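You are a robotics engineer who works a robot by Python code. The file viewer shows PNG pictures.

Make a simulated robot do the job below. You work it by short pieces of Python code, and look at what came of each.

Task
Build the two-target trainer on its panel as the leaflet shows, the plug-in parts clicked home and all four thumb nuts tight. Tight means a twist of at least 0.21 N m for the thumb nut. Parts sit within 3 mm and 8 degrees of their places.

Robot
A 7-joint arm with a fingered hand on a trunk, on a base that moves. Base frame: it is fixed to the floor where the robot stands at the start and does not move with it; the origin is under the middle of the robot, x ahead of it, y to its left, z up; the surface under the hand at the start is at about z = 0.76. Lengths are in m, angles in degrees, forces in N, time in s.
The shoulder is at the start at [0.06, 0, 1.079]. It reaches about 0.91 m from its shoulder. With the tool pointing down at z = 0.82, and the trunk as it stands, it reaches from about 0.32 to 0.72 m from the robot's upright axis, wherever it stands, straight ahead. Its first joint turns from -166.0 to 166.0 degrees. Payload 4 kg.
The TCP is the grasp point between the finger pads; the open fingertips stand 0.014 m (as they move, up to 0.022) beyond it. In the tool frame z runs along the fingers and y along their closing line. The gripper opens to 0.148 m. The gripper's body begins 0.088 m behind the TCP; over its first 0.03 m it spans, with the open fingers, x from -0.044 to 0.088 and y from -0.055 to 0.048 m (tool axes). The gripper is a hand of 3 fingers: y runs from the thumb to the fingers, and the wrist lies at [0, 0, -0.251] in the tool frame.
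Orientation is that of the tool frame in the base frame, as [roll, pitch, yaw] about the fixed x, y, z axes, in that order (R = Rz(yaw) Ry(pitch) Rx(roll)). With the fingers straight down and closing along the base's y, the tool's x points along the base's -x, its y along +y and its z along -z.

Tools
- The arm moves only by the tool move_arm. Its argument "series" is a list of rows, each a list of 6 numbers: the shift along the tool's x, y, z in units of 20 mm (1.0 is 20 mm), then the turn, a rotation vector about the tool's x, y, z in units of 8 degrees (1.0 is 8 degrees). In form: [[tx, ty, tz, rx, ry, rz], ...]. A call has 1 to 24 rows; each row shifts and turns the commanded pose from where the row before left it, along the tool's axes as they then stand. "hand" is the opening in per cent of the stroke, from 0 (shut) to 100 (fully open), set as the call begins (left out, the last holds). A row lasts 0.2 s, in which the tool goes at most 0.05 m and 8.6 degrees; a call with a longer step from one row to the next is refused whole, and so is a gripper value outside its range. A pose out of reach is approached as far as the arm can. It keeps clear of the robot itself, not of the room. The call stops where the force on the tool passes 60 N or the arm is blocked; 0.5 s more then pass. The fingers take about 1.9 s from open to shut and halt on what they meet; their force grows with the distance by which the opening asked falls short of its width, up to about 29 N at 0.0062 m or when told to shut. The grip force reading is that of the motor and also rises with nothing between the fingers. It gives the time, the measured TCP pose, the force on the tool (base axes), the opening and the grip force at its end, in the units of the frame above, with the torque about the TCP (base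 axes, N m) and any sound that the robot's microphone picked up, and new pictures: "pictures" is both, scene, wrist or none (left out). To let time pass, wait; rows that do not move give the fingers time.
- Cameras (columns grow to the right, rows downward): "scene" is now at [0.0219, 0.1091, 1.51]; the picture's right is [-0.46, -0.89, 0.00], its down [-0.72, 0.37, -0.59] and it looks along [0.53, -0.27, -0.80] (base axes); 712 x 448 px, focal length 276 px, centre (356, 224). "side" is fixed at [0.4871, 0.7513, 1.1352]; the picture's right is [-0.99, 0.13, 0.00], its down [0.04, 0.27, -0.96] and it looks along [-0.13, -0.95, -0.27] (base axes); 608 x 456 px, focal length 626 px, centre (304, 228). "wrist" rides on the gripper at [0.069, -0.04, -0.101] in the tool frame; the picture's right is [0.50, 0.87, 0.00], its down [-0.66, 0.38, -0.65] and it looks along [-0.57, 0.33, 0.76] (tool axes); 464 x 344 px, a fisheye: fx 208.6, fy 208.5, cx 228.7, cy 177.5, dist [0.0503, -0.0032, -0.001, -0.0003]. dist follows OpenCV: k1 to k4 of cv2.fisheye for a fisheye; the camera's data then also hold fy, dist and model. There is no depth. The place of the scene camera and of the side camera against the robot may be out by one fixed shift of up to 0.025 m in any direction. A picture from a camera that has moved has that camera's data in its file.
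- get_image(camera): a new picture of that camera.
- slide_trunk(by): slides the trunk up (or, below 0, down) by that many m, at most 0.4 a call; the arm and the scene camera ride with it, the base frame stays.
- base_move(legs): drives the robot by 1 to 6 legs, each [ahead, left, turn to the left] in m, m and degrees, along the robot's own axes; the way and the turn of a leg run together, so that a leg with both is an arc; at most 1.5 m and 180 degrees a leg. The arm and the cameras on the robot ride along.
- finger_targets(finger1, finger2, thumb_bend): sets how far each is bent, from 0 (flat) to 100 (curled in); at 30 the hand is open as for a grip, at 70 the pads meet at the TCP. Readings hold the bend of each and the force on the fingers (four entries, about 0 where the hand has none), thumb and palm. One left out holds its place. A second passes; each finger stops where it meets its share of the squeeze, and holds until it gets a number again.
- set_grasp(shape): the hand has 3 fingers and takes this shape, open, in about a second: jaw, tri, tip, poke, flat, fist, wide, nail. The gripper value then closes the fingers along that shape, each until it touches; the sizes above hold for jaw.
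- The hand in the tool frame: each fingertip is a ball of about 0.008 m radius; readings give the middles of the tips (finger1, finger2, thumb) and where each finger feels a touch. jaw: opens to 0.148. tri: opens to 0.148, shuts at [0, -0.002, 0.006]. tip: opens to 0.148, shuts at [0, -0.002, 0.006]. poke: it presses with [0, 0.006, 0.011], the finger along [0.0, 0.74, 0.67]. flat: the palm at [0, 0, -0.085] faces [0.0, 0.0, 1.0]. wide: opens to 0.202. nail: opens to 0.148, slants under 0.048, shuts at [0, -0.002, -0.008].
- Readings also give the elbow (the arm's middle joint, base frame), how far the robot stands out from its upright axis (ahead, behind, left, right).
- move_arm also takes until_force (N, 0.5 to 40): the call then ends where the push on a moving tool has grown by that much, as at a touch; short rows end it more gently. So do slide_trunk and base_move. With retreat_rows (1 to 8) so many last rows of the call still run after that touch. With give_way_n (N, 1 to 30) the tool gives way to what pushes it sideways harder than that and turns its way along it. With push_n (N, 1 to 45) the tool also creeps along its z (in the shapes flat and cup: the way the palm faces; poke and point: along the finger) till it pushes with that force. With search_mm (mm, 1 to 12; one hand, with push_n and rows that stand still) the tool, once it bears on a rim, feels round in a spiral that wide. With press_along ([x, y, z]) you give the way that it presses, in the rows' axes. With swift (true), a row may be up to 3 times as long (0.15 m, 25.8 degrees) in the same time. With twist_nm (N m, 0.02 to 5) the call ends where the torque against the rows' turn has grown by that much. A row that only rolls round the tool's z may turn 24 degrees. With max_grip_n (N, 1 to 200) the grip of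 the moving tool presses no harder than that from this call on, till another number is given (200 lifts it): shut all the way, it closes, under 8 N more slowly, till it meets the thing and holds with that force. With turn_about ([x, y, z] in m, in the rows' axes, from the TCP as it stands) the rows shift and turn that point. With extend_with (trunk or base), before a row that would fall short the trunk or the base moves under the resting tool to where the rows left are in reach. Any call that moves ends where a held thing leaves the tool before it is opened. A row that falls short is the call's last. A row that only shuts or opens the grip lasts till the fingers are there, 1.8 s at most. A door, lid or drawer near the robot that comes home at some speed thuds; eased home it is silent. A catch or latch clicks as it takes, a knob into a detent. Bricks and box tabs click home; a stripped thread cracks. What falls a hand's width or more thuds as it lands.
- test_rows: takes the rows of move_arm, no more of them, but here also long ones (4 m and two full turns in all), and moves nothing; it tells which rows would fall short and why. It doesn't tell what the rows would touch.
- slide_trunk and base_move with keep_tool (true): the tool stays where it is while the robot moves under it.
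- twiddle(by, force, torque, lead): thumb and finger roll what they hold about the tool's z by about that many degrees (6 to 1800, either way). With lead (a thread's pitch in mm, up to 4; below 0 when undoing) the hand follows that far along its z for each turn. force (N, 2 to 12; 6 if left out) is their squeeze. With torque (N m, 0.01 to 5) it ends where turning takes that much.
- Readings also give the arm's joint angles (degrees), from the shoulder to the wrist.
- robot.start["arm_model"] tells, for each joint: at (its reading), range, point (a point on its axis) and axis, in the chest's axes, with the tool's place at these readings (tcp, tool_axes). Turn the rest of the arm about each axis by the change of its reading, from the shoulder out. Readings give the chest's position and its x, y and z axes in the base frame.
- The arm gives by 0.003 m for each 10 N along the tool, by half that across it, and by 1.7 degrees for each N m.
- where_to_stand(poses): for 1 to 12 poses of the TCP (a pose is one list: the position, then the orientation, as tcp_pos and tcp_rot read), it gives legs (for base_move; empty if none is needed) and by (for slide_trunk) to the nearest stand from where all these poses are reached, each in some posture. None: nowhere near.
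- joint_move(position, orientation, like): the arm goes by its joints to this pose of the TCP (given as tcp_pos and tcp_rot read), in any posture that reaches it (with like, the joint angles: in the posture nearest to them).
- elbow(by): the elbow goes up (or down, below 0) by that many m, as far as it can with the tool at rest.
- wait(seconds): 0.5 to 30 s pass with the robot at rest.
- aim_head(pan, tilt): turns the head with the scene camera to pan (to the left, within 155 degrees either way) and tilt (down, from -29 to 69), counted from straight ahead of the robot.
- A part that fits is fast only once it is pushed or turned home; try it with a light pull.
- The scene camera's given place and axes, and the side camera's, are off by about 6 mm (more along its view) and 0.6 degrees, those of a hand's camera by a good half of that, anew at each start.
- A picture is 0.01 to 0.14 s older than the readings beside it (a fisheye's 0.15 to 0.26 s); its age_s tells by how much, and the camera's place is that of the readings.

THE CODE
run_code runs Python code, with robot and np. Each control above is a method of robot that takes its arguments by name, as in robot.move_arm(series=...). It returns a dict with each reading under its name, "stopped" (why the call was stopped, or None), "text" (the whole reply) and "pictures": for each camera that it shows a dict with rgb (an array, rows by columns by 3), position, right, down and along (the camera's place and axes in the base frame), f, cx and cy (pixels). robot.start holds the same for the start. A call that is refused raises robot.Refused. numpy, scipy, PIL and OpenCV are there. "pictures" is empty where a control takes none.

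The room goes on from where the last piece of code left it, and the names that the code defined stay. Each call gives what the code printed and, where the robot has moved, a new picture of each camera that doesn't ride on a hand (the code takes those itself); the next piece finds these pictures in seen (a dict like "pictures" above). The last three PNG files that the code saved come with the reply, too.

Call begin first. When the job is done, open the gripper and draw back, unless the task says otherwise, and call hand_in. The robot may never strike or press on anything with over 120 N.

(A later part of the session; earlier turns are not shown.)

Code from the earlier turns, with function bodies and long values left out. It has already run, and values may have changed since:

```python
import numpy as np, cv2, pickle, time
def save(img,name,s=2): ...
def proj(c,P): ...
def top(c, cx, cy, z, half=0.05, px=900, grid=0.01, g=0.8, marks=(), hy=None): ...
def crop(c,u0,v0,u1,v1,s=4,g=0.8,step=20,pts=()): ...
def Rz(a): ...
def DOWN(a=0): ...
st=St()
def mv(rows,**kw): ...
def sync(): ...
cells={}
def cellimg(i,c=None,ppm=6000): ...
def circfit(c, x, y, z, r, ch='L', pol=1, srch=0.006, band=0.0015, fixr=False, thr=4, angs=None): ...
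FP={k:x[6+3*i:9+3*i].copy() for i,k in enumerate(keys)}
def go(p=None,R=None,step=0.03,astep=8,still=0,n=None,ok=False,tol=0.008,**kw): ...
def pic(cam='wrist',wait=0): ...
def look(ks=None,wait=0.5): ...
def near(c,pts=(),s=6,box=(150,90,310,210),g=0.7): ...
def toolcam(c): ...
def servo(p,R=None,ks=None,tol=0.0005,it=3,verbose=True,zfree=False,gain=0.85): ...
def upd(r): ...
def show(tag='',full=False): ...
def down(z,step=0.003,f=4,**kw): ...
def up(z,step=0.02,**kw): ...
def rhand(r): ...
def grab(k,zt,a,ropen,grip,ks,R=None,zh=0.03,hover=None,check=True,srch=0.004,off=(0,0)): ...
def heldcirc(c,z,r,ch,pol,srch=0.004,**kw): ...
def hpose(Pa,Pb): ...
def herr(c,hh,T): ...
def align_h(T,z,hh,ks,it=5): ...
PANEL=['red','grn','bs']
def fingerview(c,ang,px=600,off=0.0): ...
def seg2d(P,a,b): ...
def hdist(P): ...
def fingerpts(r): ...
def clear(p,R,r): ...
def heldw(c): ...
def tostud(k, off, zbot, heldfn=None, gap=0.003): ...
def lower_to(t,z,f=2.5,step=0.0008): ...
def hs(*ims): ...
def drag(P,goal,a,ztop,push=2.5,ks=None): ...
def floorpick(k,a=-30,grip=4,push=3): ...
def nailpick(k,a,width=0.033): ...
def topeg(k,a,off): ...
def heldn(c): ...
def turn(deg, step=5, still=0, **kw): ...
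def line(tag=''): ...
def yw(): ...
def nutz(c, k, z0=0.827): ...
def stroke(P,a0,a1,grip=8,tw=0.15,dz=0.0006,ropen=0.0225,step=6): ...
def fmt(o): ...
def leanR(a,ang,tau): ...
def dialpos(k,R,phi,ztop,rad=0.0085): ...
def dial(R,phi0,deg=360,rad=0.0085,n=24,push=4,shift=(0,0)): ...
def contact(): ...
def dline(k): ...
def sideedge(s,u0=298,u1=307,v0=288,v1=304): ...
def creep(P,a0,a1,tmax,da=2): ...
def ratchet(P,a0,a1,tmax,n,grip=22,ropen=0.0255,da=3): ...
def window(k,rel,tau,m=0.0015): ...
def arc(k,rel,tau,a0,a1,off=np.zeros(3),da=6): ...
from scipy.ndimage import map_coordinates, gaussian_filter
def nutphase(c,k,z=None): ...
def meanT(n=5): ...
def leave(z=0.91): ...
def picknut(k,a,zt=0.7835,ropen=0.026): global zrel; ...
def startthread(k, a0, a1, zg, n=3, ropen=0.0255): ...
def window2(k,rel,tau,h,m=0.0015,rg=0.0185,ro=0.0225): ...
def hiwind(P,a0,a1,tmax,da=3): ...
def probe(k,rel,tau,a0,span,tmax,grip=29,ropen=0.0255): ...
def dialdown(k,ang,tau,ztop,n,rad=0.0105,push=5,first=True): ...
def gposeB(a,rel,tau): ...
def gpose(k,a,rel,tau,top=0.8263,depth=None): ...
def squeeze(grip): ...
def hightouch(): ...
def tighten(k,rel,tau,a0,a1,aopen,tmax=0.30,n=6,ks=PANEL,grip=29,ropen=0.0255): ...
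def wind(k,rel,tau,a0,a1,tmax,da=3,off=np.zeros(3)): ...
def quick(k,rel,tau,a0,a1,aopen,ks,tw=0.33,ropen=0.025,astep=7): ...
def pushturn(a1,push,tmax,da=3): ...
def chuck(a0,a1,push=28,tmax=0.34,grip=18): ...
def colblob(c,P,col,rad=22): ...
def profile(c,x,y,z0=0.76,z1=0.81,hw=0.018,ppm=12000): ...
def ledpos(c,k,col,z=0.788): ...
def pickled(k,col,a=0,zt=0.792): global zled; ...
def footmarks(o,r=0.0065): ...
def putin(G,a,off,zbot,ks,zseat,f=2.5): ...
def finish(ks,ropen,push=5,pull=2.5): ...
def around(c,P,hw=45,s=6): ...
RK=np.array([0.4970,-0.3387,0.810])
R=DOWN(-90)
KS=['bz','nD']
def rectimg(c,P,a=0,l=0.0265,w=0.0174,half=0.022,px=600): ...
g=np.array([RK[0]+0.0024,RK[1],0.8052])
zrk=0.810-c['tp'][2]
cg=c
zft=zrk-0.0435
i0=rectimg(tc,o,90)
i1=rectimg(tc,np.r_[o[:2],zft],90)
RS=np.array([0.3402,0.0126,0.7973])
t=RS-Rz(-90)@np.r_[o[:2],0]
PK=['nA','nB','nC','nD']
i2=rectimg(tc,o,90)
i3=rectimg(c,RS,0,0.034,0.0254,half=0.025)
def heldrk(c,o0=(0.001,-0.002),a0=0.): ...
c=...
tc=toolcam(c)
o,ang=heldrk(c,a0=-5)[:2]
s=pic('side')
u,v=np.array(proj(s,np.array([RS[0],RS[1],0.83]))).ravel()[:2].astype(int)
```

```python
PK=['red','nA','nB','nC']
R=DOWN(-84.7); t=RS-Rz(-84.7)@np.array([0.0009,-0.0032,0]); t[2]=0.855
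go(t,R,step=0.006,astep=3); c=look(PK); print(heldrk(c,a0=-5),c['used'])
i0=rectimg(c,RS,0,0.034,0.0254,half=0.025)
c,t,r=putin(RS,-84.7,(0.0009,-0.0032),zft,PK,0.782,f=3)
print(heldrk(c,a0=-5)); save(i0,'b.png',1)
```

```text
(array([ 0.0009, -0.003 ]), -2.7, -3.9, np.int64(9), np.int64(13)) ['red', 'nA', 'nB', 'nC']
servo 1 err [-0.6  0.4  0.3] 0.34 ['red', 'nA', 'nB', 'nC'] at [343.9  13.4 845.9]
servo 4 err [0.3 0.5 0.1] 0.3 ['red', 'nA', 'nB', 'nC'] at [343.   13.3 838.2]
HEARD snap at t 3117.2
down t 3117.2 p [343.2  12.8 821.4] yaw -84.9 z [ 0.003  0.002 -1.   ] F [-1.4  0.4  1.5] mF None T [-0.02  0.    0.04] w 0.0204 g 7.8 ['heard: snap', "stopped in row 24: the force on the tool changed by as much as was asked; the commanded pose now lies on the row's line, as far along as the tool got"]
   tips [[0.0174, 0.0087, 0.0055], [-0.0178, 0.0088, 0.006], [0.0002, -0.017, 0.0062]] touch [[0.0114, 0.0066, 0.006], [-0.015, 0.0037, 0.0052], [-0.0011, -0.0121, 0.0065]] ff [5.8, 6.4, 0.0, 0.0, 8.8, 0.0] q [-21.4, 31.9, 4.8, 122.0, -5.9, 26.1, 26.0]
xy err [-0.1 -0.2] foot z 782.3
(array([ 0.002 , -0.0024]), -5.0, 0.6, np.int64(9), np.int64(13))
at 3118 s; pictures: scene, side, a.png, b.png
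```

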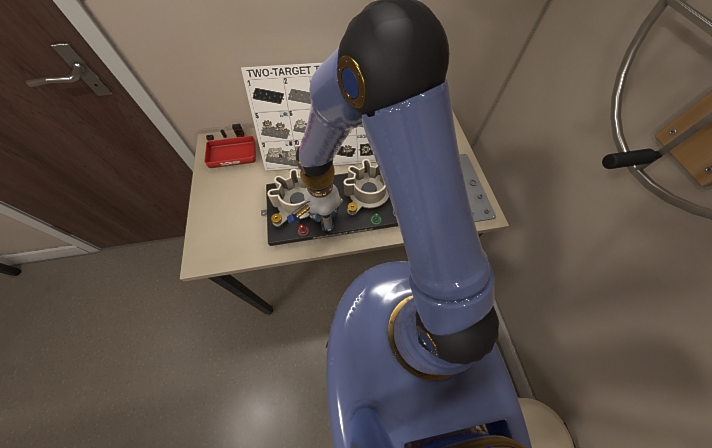

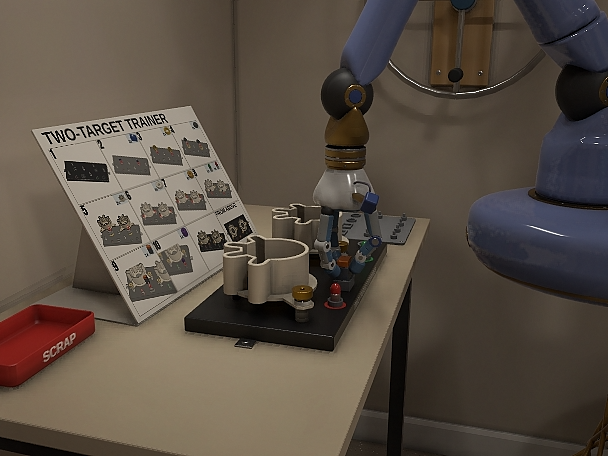

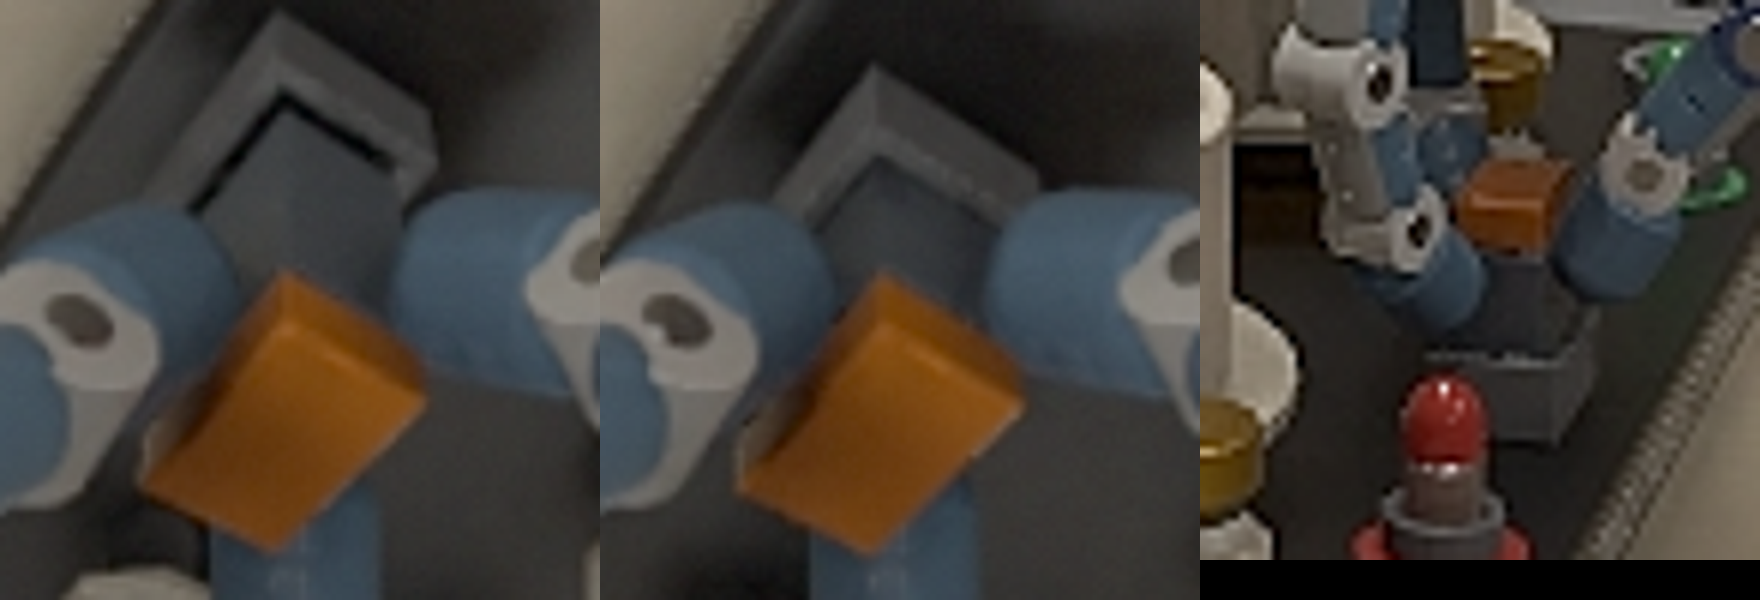

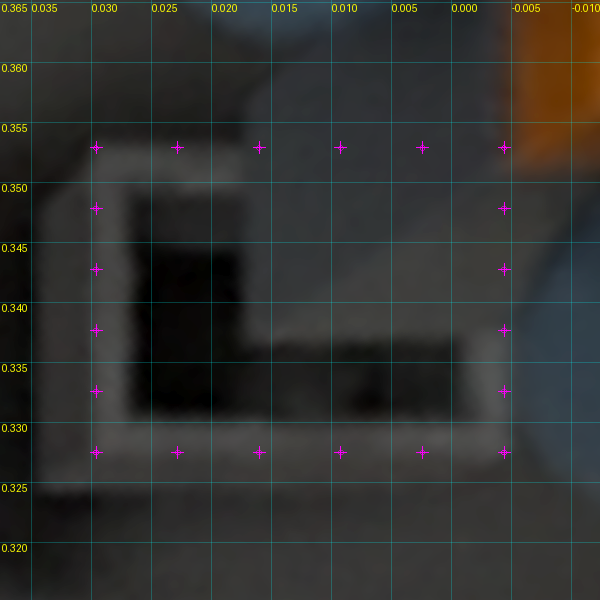

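```python
c=finish(PK,0.027)
i0=rectimg(c,np.array([RS[0],RS[1],0.8255]))
up(0.915,0.015); go([0.42,-0.28,0.915],DOWN(-40)); go([*FP['bz'][:2],0.88],DOWN(2))
c=grab('bz',0.7866,2,0.0245,9,['bz','nD'],check=True,hover=0.83)
zbz=0.7827-c['tp'][2]; print(zbz)
def heldb(c): return heldcirc(c,zbz,0.0028,'P',-1,srch=0.003)
o=heldb(c)
go([st.cp[0],st.cp[1],0.80],step=0.003,until_force=4); up(0.85,0.012); show('lifted',True)
c=look(['nD']); o=heldb(c); o2=heldcirc(c,zbz,0.012,'P',1,srch=0.003); tc=toolcam(c)
save(hs(i0,near(c,s=5,box=(170,100,300,220)),top(tc,0,0,zbz,0.02,600,0.005,marks=[(o[0],o[1],0.012)])),'a.png',1)
```

```text
press t3119.1 [343.   12.6 821. ] yaw -84.8 F [-1.7  1.3  3.6] T [ 0.01 -0.01  0.02] w 0.0207 g 9.3 
pull t3121.8 [342.9  12.8 821.6] yaw -84.8 F [-0.8 -0.1 -1.4] T [-0.01 -0.    0.08] w 0.0203 g 9.2 stopped in row 6: the force on the tool changed by as much as was asked; the commanded pose now lies on the row's line, as far along as the tool got
rise 0.6
press t3122.9 [342.9  12.7 821.1] yaw -84.8 F [-0.3  0.5  3.4] T [0.01 0.02 0.04] w 0.0203 g 8.9 
bz moved by [0. 0. 0.] inl 0.93 r 2.6
servo 1 err [-0.9 -0.4  0.3] 0.57 ['bz'] at [ 466.2 -383.8  816.3]
pre [ 0.5  0.8 -1.6]
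servo 1 err [ 0.  -1.   0.4] 0.56 ['bz'] at [ 465.3 -383.2  786.2]
grip t 3143.0 p [ 465.1 -383.2  786.1] yaw 1.9 z [-0.004  0.009 -1.   ] F [-0.   0.1  0. ] mF [0.14, -0.15, 0.14] T [-0.03  0.02  0.02] w 0.0195 g 8.4 []
   tips [[0.0151, 0.0077, 0.0065], [-0.0156, 0.0091, 0.0063], [0.0002, -0.0167, 0.0066]] touch [[0.0099, 0.0062, 0.0059], [-0.011, 0.006, 0.0062], [-0.001, -0.0122, 0.0064]] ff [8.2, 8.7, 0.0, 0.0, 8.3, 0.1] q [36.0, 52.2, 13.8, 88.4, -15.8, 41.7, -107.0]
-0.0028137303040020045
held (array([ 0.2,  0.3, -2.8]), np.float64(2.6), np.float64(1.0))
lifted t 3146.3 p [ 464.6 -385.1  851.4] yaw 1.9 z [-0.002  0.009 -1.   ] F [0.1 1.3 0.1] mF None T [0.01 0.04 0.01] w 0.0195 g 8.8 []
   tips [[0.0151, 0.0077, 0.0065], [-0.0156, 0.0091, 0.0063], [0.0002, -0.0167, 0.0066]] touch [[0.01, 0.0059, 0.0061], [-0.0115, 0.0059, 0.0058], [-0.0014, -0.0123, 0.0053]] ff [8.2, 8.7, 0.1, 0.0, 8.3, 0.1] q [37.4, 45.2, 15.7, 88.5, -14.3, 48.6, -108.2]
held (array([ 0.4,  0.2, -2.8]), np.float64(2.6), np.float64(1.0))
held (array([-0.4, -0.1, -2.8]), np.float64(11.5), np.float64(0.6))
at 3147 s; pictures: scene, side, a.png
```

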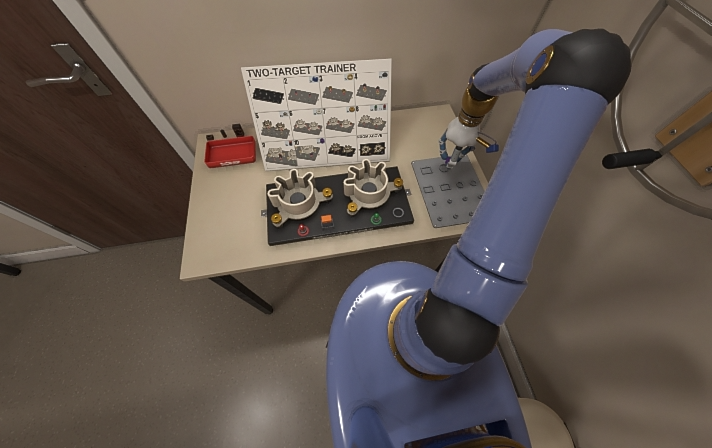

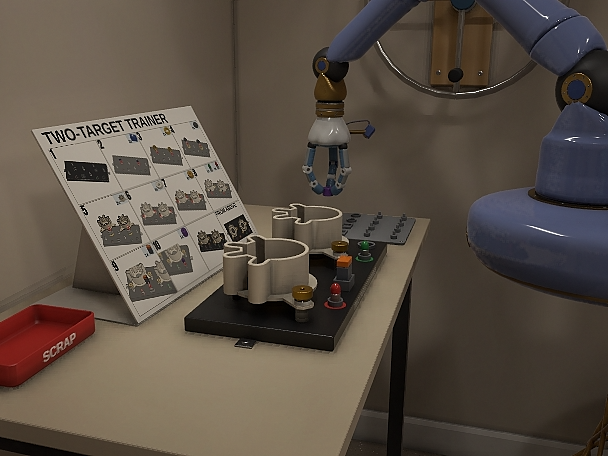

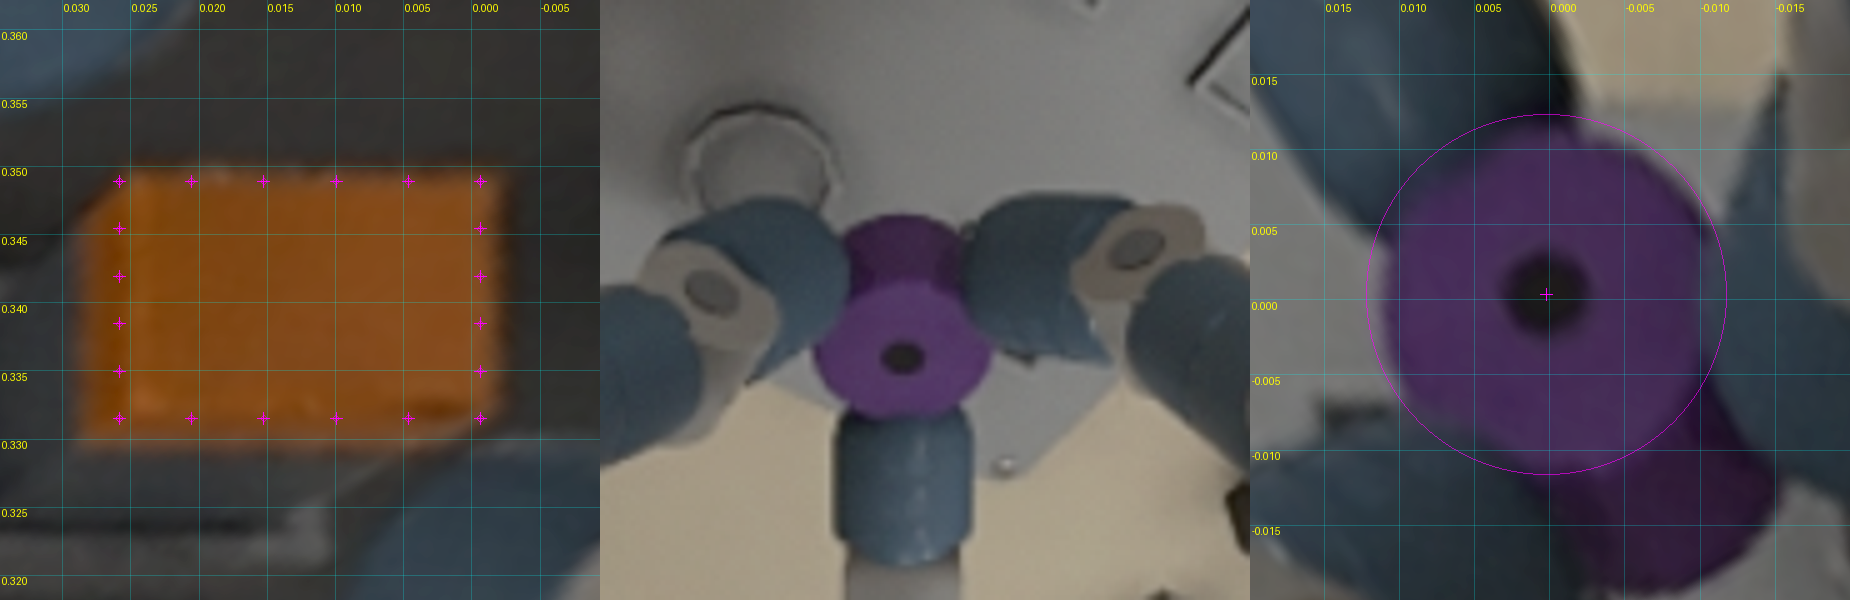

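```python
G=np.array([*FP['bs'][:2],0.7875]); a=-25; R=DOWN(a)
print('clear',clear([G[0],G[1],0.80],R,0.0245))
up(0.89); go([G[0],G[1],0.89],R); go([G[0],G[1],0.85],step=0.012)
PZ=['bs','grn','nD','nC']
c=servo([G[0],G[1],0.85],R,PZ,it=1); o=heldb(c)
save(top(c,G[0],G[1],0.7875,0.025,600,0.005,marks=[(G[0],G[1],0.0163),(G[0],G[1],0.012)]),'b.png',1)
c,t,r=putin(G,a,o[:2],zbz-0.0162,PZ,0.782,f=2.5)
```

```text
clear 0.014713643028507743
servo 1 err [-0.6  1.2  0.2] 0.45 ['bs', 'grn', 'nD'] at [ 345.8 -200.7  849.8]
held (array([ 0.5,  0.1, -2.8]), np.float64(2.7), np.float64(0.97))
servo 1 err [ 0.3 -1.5  0.9] 0.43 ['nD'] at [ 344.5 -198.   816.6]
servo 4 err [ 0.2  0.1 -0.5] 0.47 ['nD', 'nC'] at [ 344.5 -199.6  810. ]
down t 3164.2 p [ 345.7 -199.6  801.9] yaw -25.2 z [ 0.003  0.006 -1.   ] F [-0.  -0.7  0.1] mF None T [ 0.01 -0.03  0.04] w 0.0195 g 9.2 ["stopped in row 12: the force on the tool changed by as much as was asked; the commanded pose now lies on the row's line, as far along as the tool got"]
   tips [[0.0146, 0.0076, 0.0067], [-0.0164, 0.0096, 0.0059], [-0.0004, -0.0167, 0.0061]] touch [[0.01, 0.0055, 0.0059], [-0.0118, 0.0058, 0.0058], [-0.0001, -0.0122, 0.0065]] ff [7.2, 10.0, 0.0, 0.0, 8.6, 0.1] q [15.9, 31.9, 9.0, 128.9, -13.1, 19.9, -60.4]
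xy err [0.2 0.1] foot z 783.1
at 3165 s; pictures: scene, side, b.png, a.png
```

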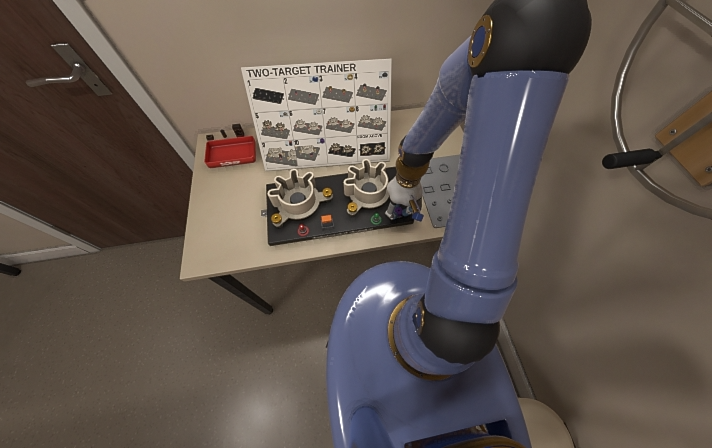

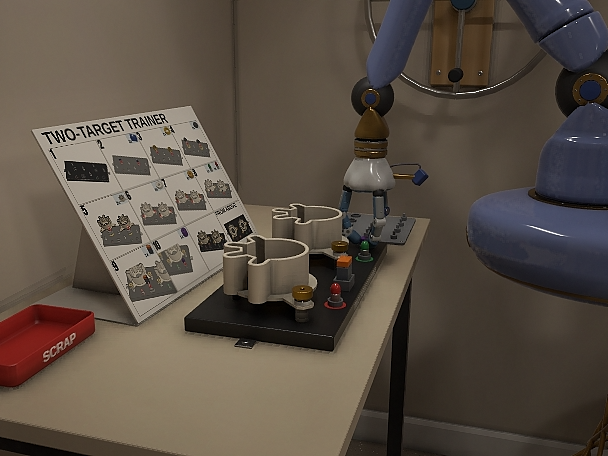

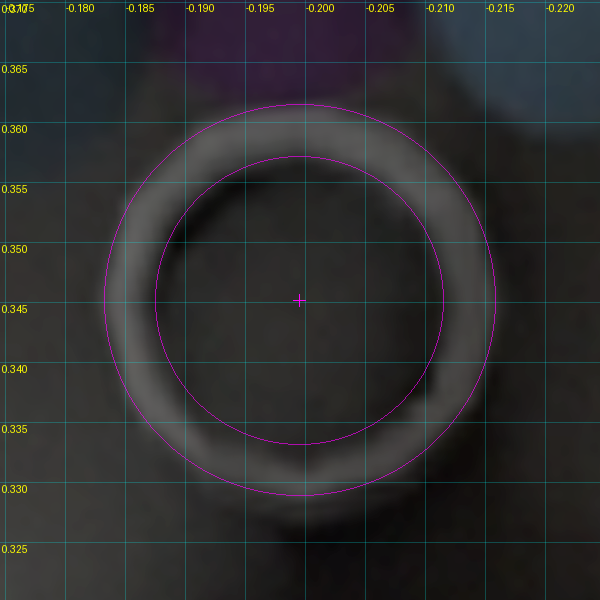

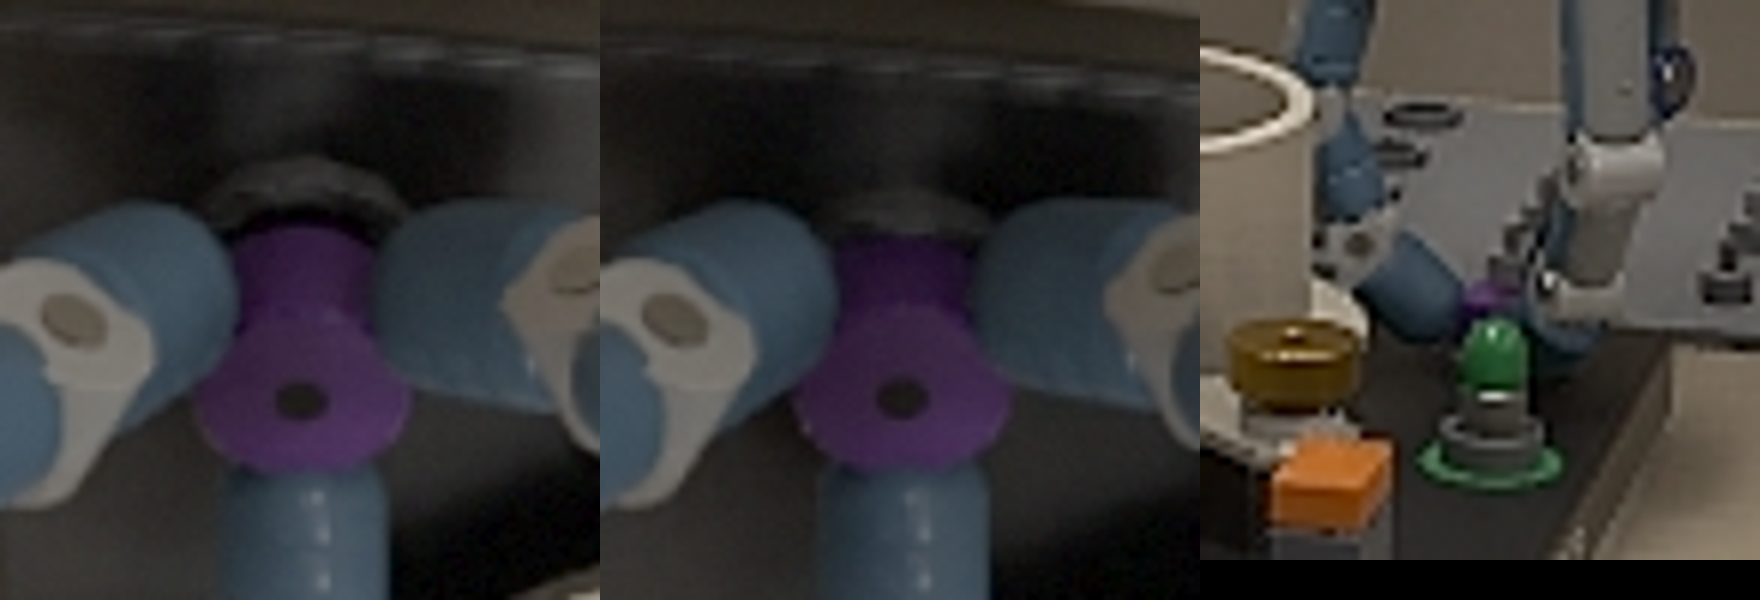

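```python
n0=len(st.heard)
mv([[0]*6]*8,push_n=6); show('press',True); sync()
if len(st.heard)>n0:
    c=finish(PZ,0.0245)
else:
    mv([[0]*6]*4,push_n=1); sync(); mv([[0]*6]*4,hand=rhand(0.0245)); c=look(PZ); st.cp=c['tp'].copy()
    go([G[0],G[1],0.825],step=0.005,until_force=4); c=look(PZ); print(circfit(c,G[0],G[1],0.7982,0.0028,'P',-1,srch=0.003))
    mv([[0]*6]*5,hand=0,max_grip_n=8); servo([G[0],G[1],0.819],R,PZ,it=2)
    down(0.808,0.001,f=3)
    for pn in (5,8,12):
        if len(st.heard)>n0: break
        mv([[0]*6]*6,push_n=pn); line('press %d'%pn)
    sync(); go(st.cp+[0,0,0.025],step=0.004,ok=True); sync(); mv([[0]*6]*4,hand=rhand(0.03)); c=look(PZ)
print(st.heard)
print(circfit(c,G[0],G[1],0.7982,0.0028,'P',-1,srch=0.003))
save(near(c,s=6,box=(170,80,300,200)),'a.png',1)
```

```text
press t 3166.5 p [ 345.9 -199.6  801.6] yaw -25.2 z [ 0.006  0.005 -1.   ] F [-0.4 -0.5  5.5] mF [-0.62, -0.44, 5.14] T [-0.   -0.04 -0.01] w 0.0192 g 9.0 []
   tips [[0.0146, 0.0076, 0.0067], [-0.0146, 0.0084, 0.0044], [-0.0004, -0.0167, 0.0061]] touch [[0.0106, 0.0064, 0.0065], [-0.0119, 0.0066, 0.0086], [0.0008, -0.0119, 0.0061]] ff [7.5, 15.1, 0.0, 0.0, 9.1, 0.1] q [15.8, 31.9, 8.9, 129.0, -13.1, 19.6, -60.4]
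{'P': array([ 0.3444, -0.1988,  0.7982]), 'r': np.float64(0.002682989184872737), 'inl': np.float64(0.8888888888888888), 'uv': array([230.6279, 150.5262])}
servo 2 err [-0.5  0.2 -0.1] 0.36 ['grn'] at [ 345.7 -199.7  819.1]
HEARD snap at t 3178.3
TOUCH t 3178.3 p [ 345.3 -199.9  815.5] yaw -25.2 z [ 0.004  0.004 -1.   ] F [-0.   0.1  0.9] mF None T [-0.04 -0.01 -0.02] w 0.0 g 7.9 ['heard: snap', "stopped in row 7: the force on the tool changed by as much as was asked; the commanded pose now lies on the row's line, as far along as the tool got"]
   tips [[0.0061, 0.0037, 0.0061], [-0.0055, 0.0047, 0.0069], [0.0004, -0.0063, 0.006]] touch None ff [0.0, 0.1, 0.0, 0.1, 0.0, 0.0] q [16.7, 30.0, 10.0, 128.8, -12.6, 21.9, -60.8]
[(352.8, 'snap'), (2987.7, 'snap'), (3039.7, 'snap'), (3117.2, 'snap'), (3178.3, 'snap')]
{'P': array([ 0.3456, -0.2   ,  0.7982]), 'r': np.float64(0.0026832801563677873), 'inl': np.float64(1.0), 'uv': array([230.0728, 143.1451])}
at 3182 s; pictures: scene, side, a.png
```

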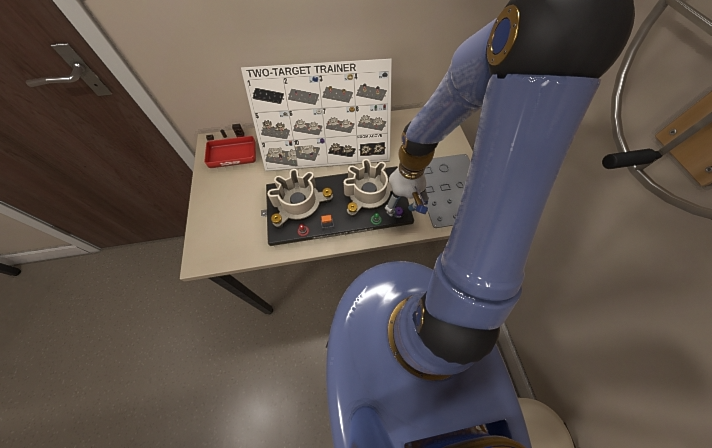

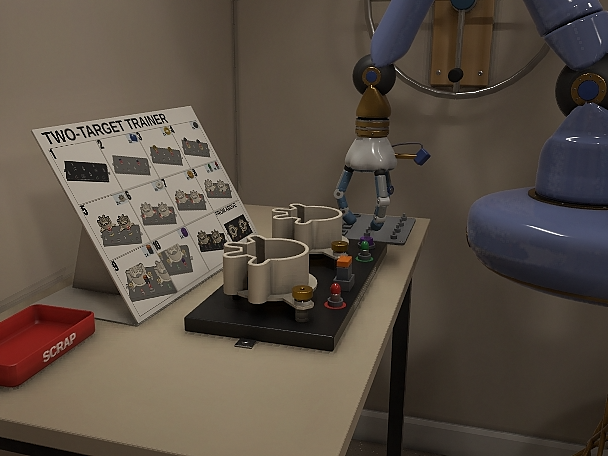

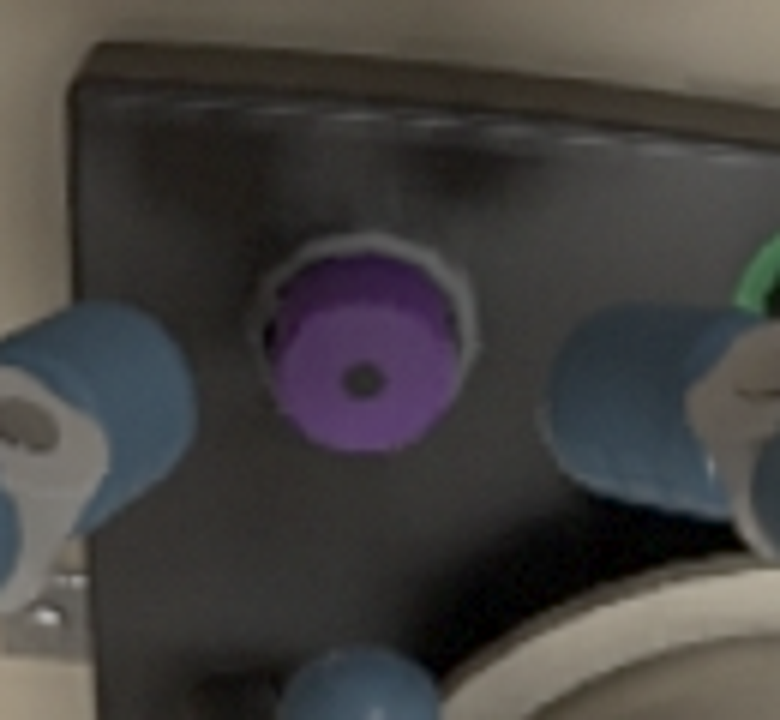

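```python
st.cp=c['tp'].copy(); mv([[0]*6]*3,hand=rhand(0.0245))
t=np.array([G[0],G[1],0.8030]); go(t+[0,0,0.015],step=0.006); servo(t+[0,0,0.015],R,PZ,it=1); r=down(t[2],0.002,f=3)
mv([[0]*6]*5,hand=0,max_grip_n=9); line('grip'); z0=st.p[2]
r=go(st.cp+[0,0,0.003],step=0.0005,until_force=2.5,ok=True,still=1); line('pull'); print('rise',round((st.p[2]-z0)*1e3,1)); sync()
mv([[0]*6]*4,push_n=1.5); sync(); mv([[0]*6]*4,hand=rhand(0.0255)); c=look(PZ); st.cp=c['tp'].copy()
leave(0.90)
upd(robot.set_grasp(shape='tip')); sync(); mv([[0]*6]*4,hand=rhand(0.0255))
PANEL[:]=['red','grn','nA','nB','nC','nD']
p,R=gpose('D',-10,232,10)
go([p[0],p[1],0.90],R,astep=4); go(p+[0,0,0.02],step=0.01); servo(p+[0,0,0.016],R,PANEL,it=2); go(p,R,step=0.003,until_force=3.5)
arc('D',232,10,-10,-2)
c=probe('D',232,10,-2,18,0.25)
```

```text
servo 1 err [ 0.1 -0.9 -0.5] 0.42 ['nD'] at [ 345.1 -198.7  818.5]
grip t3190.3 [ 346.9 -200.3  804.1] yaw -25.2 F [-0.  -1.4  0.6] T [-0.02 -0.01  0.  ] w 0.0197 g 8.7 
HEARD pop at t 3191.7
pull t3191.7 [ 346.7 -200.3  804.3] yaw -25.2 F [-0.6 -0.4  0.3] T [ 0.01 -0.03  0.03] w 0.0198 g 9.1 stopped in row 4: the force on the tool changed by as much as was asked; the commanded pose now lies on the row's line, as far along as the tool got
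rise 0.2
servo 2 err [ 0.9  0.2 -0.8] 0.26 ['grn', 'nC', 'nD'] at [ 425.5 -217.2  843.8]
start [0.5 0.2 0.4] phase (5.7, 0.11, np.float64(826.3))
grip 29.1 [25.1, 25.4, 0.1, 0.0, 27.6, 0.0] T [-0.06  0.01 -0.07] [[0.011, 0.0069, 0.0051], [-0.0121, 0.0071, 0.0049], [-0.0006, -0.0139, 0.005]]
[(-4, 0.0), (-6, 0.05), (-8, 0.04), (-10, 0.08), (-12, 0.12), (-14, 0.25), (-16, 0.3)] F [ 3.4 -0.1  0.3] T [-0.12  0.05  0.29] ff 26.4 27.8 27.0
mean (array([-0.093,  0.039,  0.305]), array([0.006, 0.009, 0.015]), array([ 2.2, -0.1,  0.6]))
    [25.5, 28.6, 0.0, 0.1, 26.7, 0.1] [[0.011, 0.0068, 0.0048], [-0.012, 0.0073, 0.0047], [-0.0001, -0.0139, 0.0051]] [[0.0148, 0.0087, 0.0052], [-0.0157, 0.0091, 0.0048], [0.0004, -0.0174, 0.0048]]
end phase (2.7, 0.09, np.float64(826.3))
at 3230 s; pictures: scene, side
```

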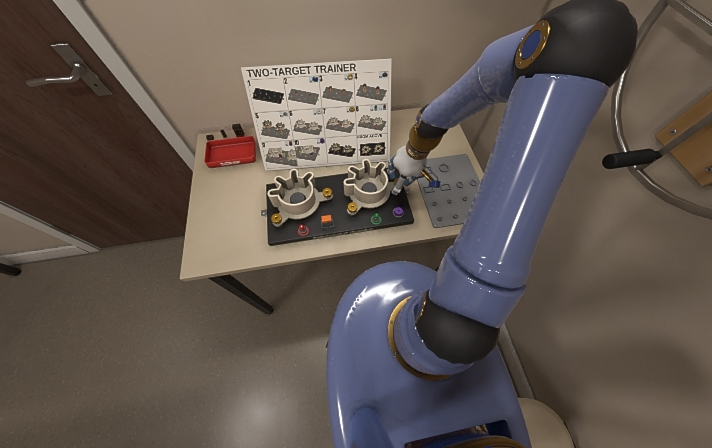

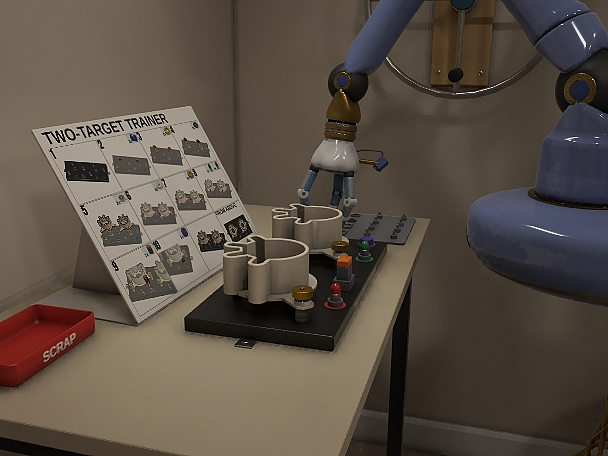

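```python
arc('D',232,10,-2,-10); leave(0.90)
R=DOWN(-25); go([G[0],G[1],0.89],R,astep=4); go([G[0],G[1],0.845],step=0.01)
c=look(PZ); print(circfit(c,G[0],G[1],0.7982,0.0028,'P',-1,srch=0.003)); i0=near(c,s=6,box=(170,80,300,200))
n0=len(st.heard)
mv([[0]*6]*5,hand=0,max_grip_n=8); go([G[0],G[1],0.823],step=0.005,until_force=3); servo([G[0],G[1],0.82],R,PZ,it=2)
down(0.808,0.001,f=3)
for pn in (5,8,12):
    mv([[0]*6]*6,push_n=pn); line('press %d'%pn)
    if len(st.heard)>n0: break
sync(); tgt=st.cp+[0,0,0.03]
for i in range(3):
    r=go(tgt,step=0.003,ok=True)
    if not r['stopped']: break
    sync()
mv([[0]*6]*4,hand=rhand(0.0255)); c=look(PZ); st.cp=c['tp'].copy()
print(st.heard); print(circfit(c,G[0],G[1],0.7982,0.0028,'P',-1,srch=0.003))
save(hs(i0,near(c,s=6,box=(170,80,300,200))),'a.png',1)
```

```text
{'P': array([ 0.3454, -0.1996,  0.7982]), 'r': np.float64(0.0026284614634646594), 'inl': np.float64(1.0), 'uv': array([228.6502, 137.8504])}
servo 2 err [-0.3 -0.2  0.1] 0.41 ['grn', 'nD', 'nC'] at [ 345.5 -199.3  819.9]
HEARD snap at t 3245.7
TOUCH t 3245.7 p [ 345.6 -198.2  814.5] yaw -24.8 z [-0.003  0.005 -1.   ] F [ 0.9 -0.7  0.4] mF None T [-0.02 -0.01 -0.03] w 0.0 g 8.1 ['heard: snap', "stopped in row 7: the force on the tool changed by as much as was asked; the commanded pose now lies on the row's line, as far along as the tool got"]
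   tips [[0.0057, 0.0036, 0.0069], [-0.0051, 0.0034, 0.0065], [0.0007, -0.0065, 0.0061]] touch None ff [0.0, 0.1, 0.0, 0.0, 0.0, 0.1] q [17.5, 30.1, 10.9, 128.6, -13.6, 22.5, -60.2]
press 5 t3247.2 [ 345.7 -198.4  814.3] yaw -24.8 F [0.7 0.2 3. ] T [-0.02 -0.01  0.  ] w 0.0 g 8.1 
[(352.8, 'snap'), (2987.7, 'snap'), (3039.7, 'snap'), (3117.2, 'snap'), (3178.3, 'snap'), (3191.7, 'pop'), (3245.7, 'snap')]
{'P': array([ 0.3459, -0.1997,  0.7982]), 'r': np.float64(0.002661098853832852), 'inl': np.float64(0.9583333333333334), 'uv': array([229.6664, 136.6912])}
at 3252 s; pictures: scene, side, a.png
```

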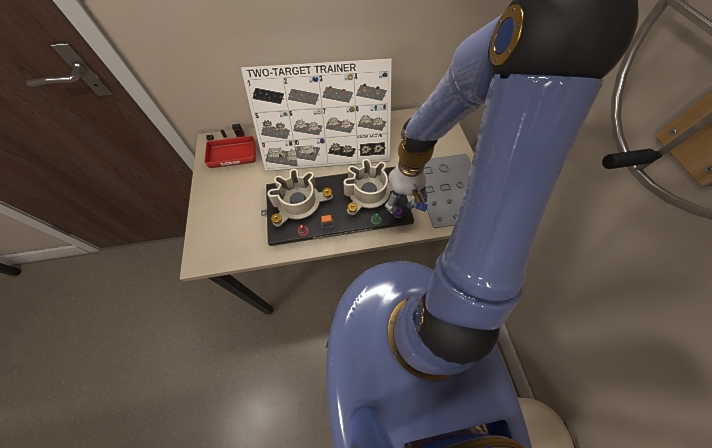

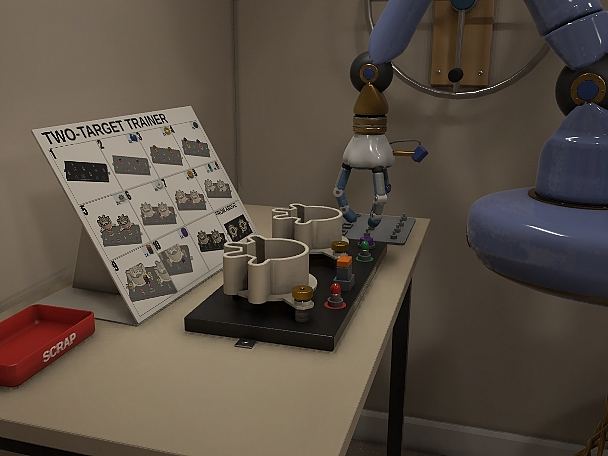

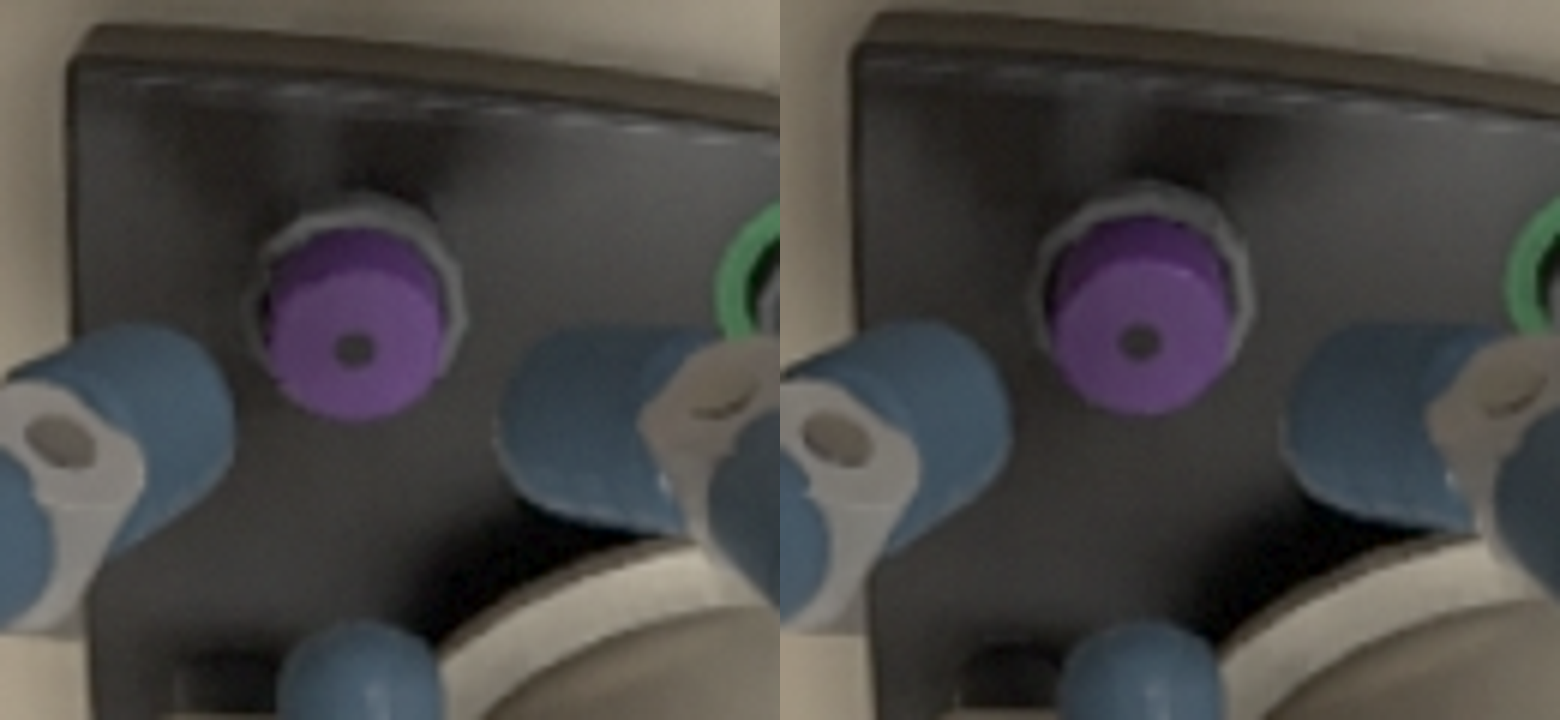

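```python
up(0.915,0.015)
p,R=gpose('A',0,165,9)
go([p[0],p[1],0.915],DOWN(0)); go([p[0],p[1],0.89],R,astep=4); go(p+[0,0,0.02],step=0.01); servo(p+[0,0,0.016],R,PANEL,it=2); go(p,R,step=0.003,until_force=3.5)
c=probe('A',165,9,0,18,0.25)
print(st.heard)
```

```text
servo 2 err [-0.4 -0.2 -0.6] 0.35 ['red', 'nA'] at [365.9 150.3 844.6]
start [0.2 0.1 0.3] phase (13.9, 0.1, np.float64(826.4))
grip 20.3 [18.5, 18.2, 0.0, 0.0, 16.6, 0.0] T [ 0.08  0.04 -0.02] [[0.0118, 0.0067, 0.0057], [-0.0119, 0.0064, 0.0052], [-0.0007, -0.0139, 0.0047]]
[(-2, -0.01), (-4, 0.07), (-6, 0.12), (-8, 0.11), (-10, 0.25)] F [-0.8  3.3 -0.3] T [0.02 0.11 0.3 ] ff 28.9 26.8 26.9
mean (array([0.038, 0.076, 0.312]), array([0.019, 0.005, 0.015]), array([-0.5,  2.6, -0.1]))
    [28.4, 27.3, 0.0, 0.1, 26.8, 0.1] [[0.0111, 0.0063, 0.006], [-0.0115, 0.0066, 0.0054], [-0.0003, -0.0136, 0.0042]] [[0.016, 0.0088, 0.0055], [-0.0148, 0.009, 0.0057], [-0.0003, -0.018, 0.0046]]
end phase (11.0, 0.12, np.float64(826.3))
[(352.8, 'snap'), (2987.7, 'snap'), (3039.7, 'snap'), (3117.2, 'snap'), (3178.3, 'snap'), (3191.7, 'pop'), (3245.7, 'snap')]
at 3278 s; pictures: scene, side
```

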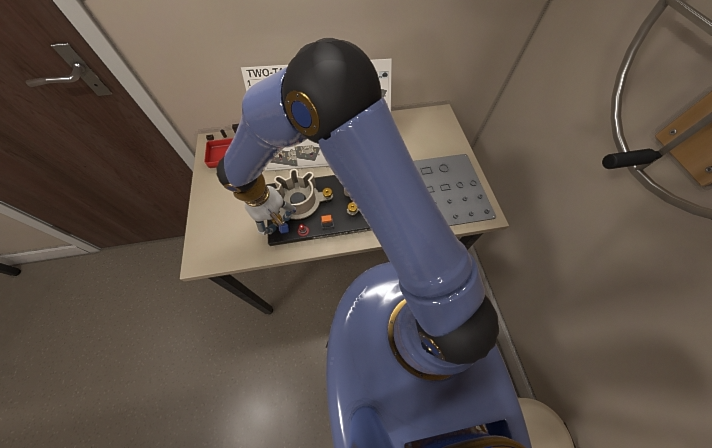

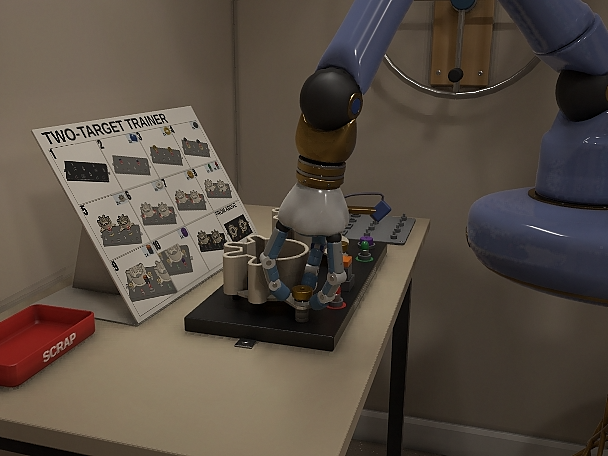

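```python
leave(0.92)
ims=[]
for y in (0.087,-0.128):
    go([0.46,y,0.945],DOWN(-30),hand=rhand(0.05),astep=4); c=look(PANEL); print(c['used'])
    ims.append(top(c,0.40,y,0.80,0.11,700,0.02))
    for k in ('dL','dR'):
        if abs(FP[k][1]-y)<0.01: f=circfit(c,*FP[k][:2],0.855,0.050,'L',1,srch=0.003); print(k,np.round((f['P']-FP[k])[:2]*1e3,1),round(f['r']*1e3,1),round(f['inl'],2))
save(hs(*ims),'a.png',1)
print(list(cells.keys()))
ks=sorted(cells.keys())[-4:]
save(np.vstack([hs(cellimg(ks[0]),cellimg(ks[1])),hs(cellimg(ks[2]),cellimg(ks[3]))]),'b.png',1)
```

```text
['nA', 'nB', 'nC']
dL [-0.5  0.4] 50.5 0.36
['nB', 'nC', 'nD']
dR [0.4 0.6] 50.6 0.38
[4, 3, 2, 1, 5, 6, 7, 8, 12, 11, 10, 9]
at 3287 s; pictures: scene, side, a.png, b.png
```

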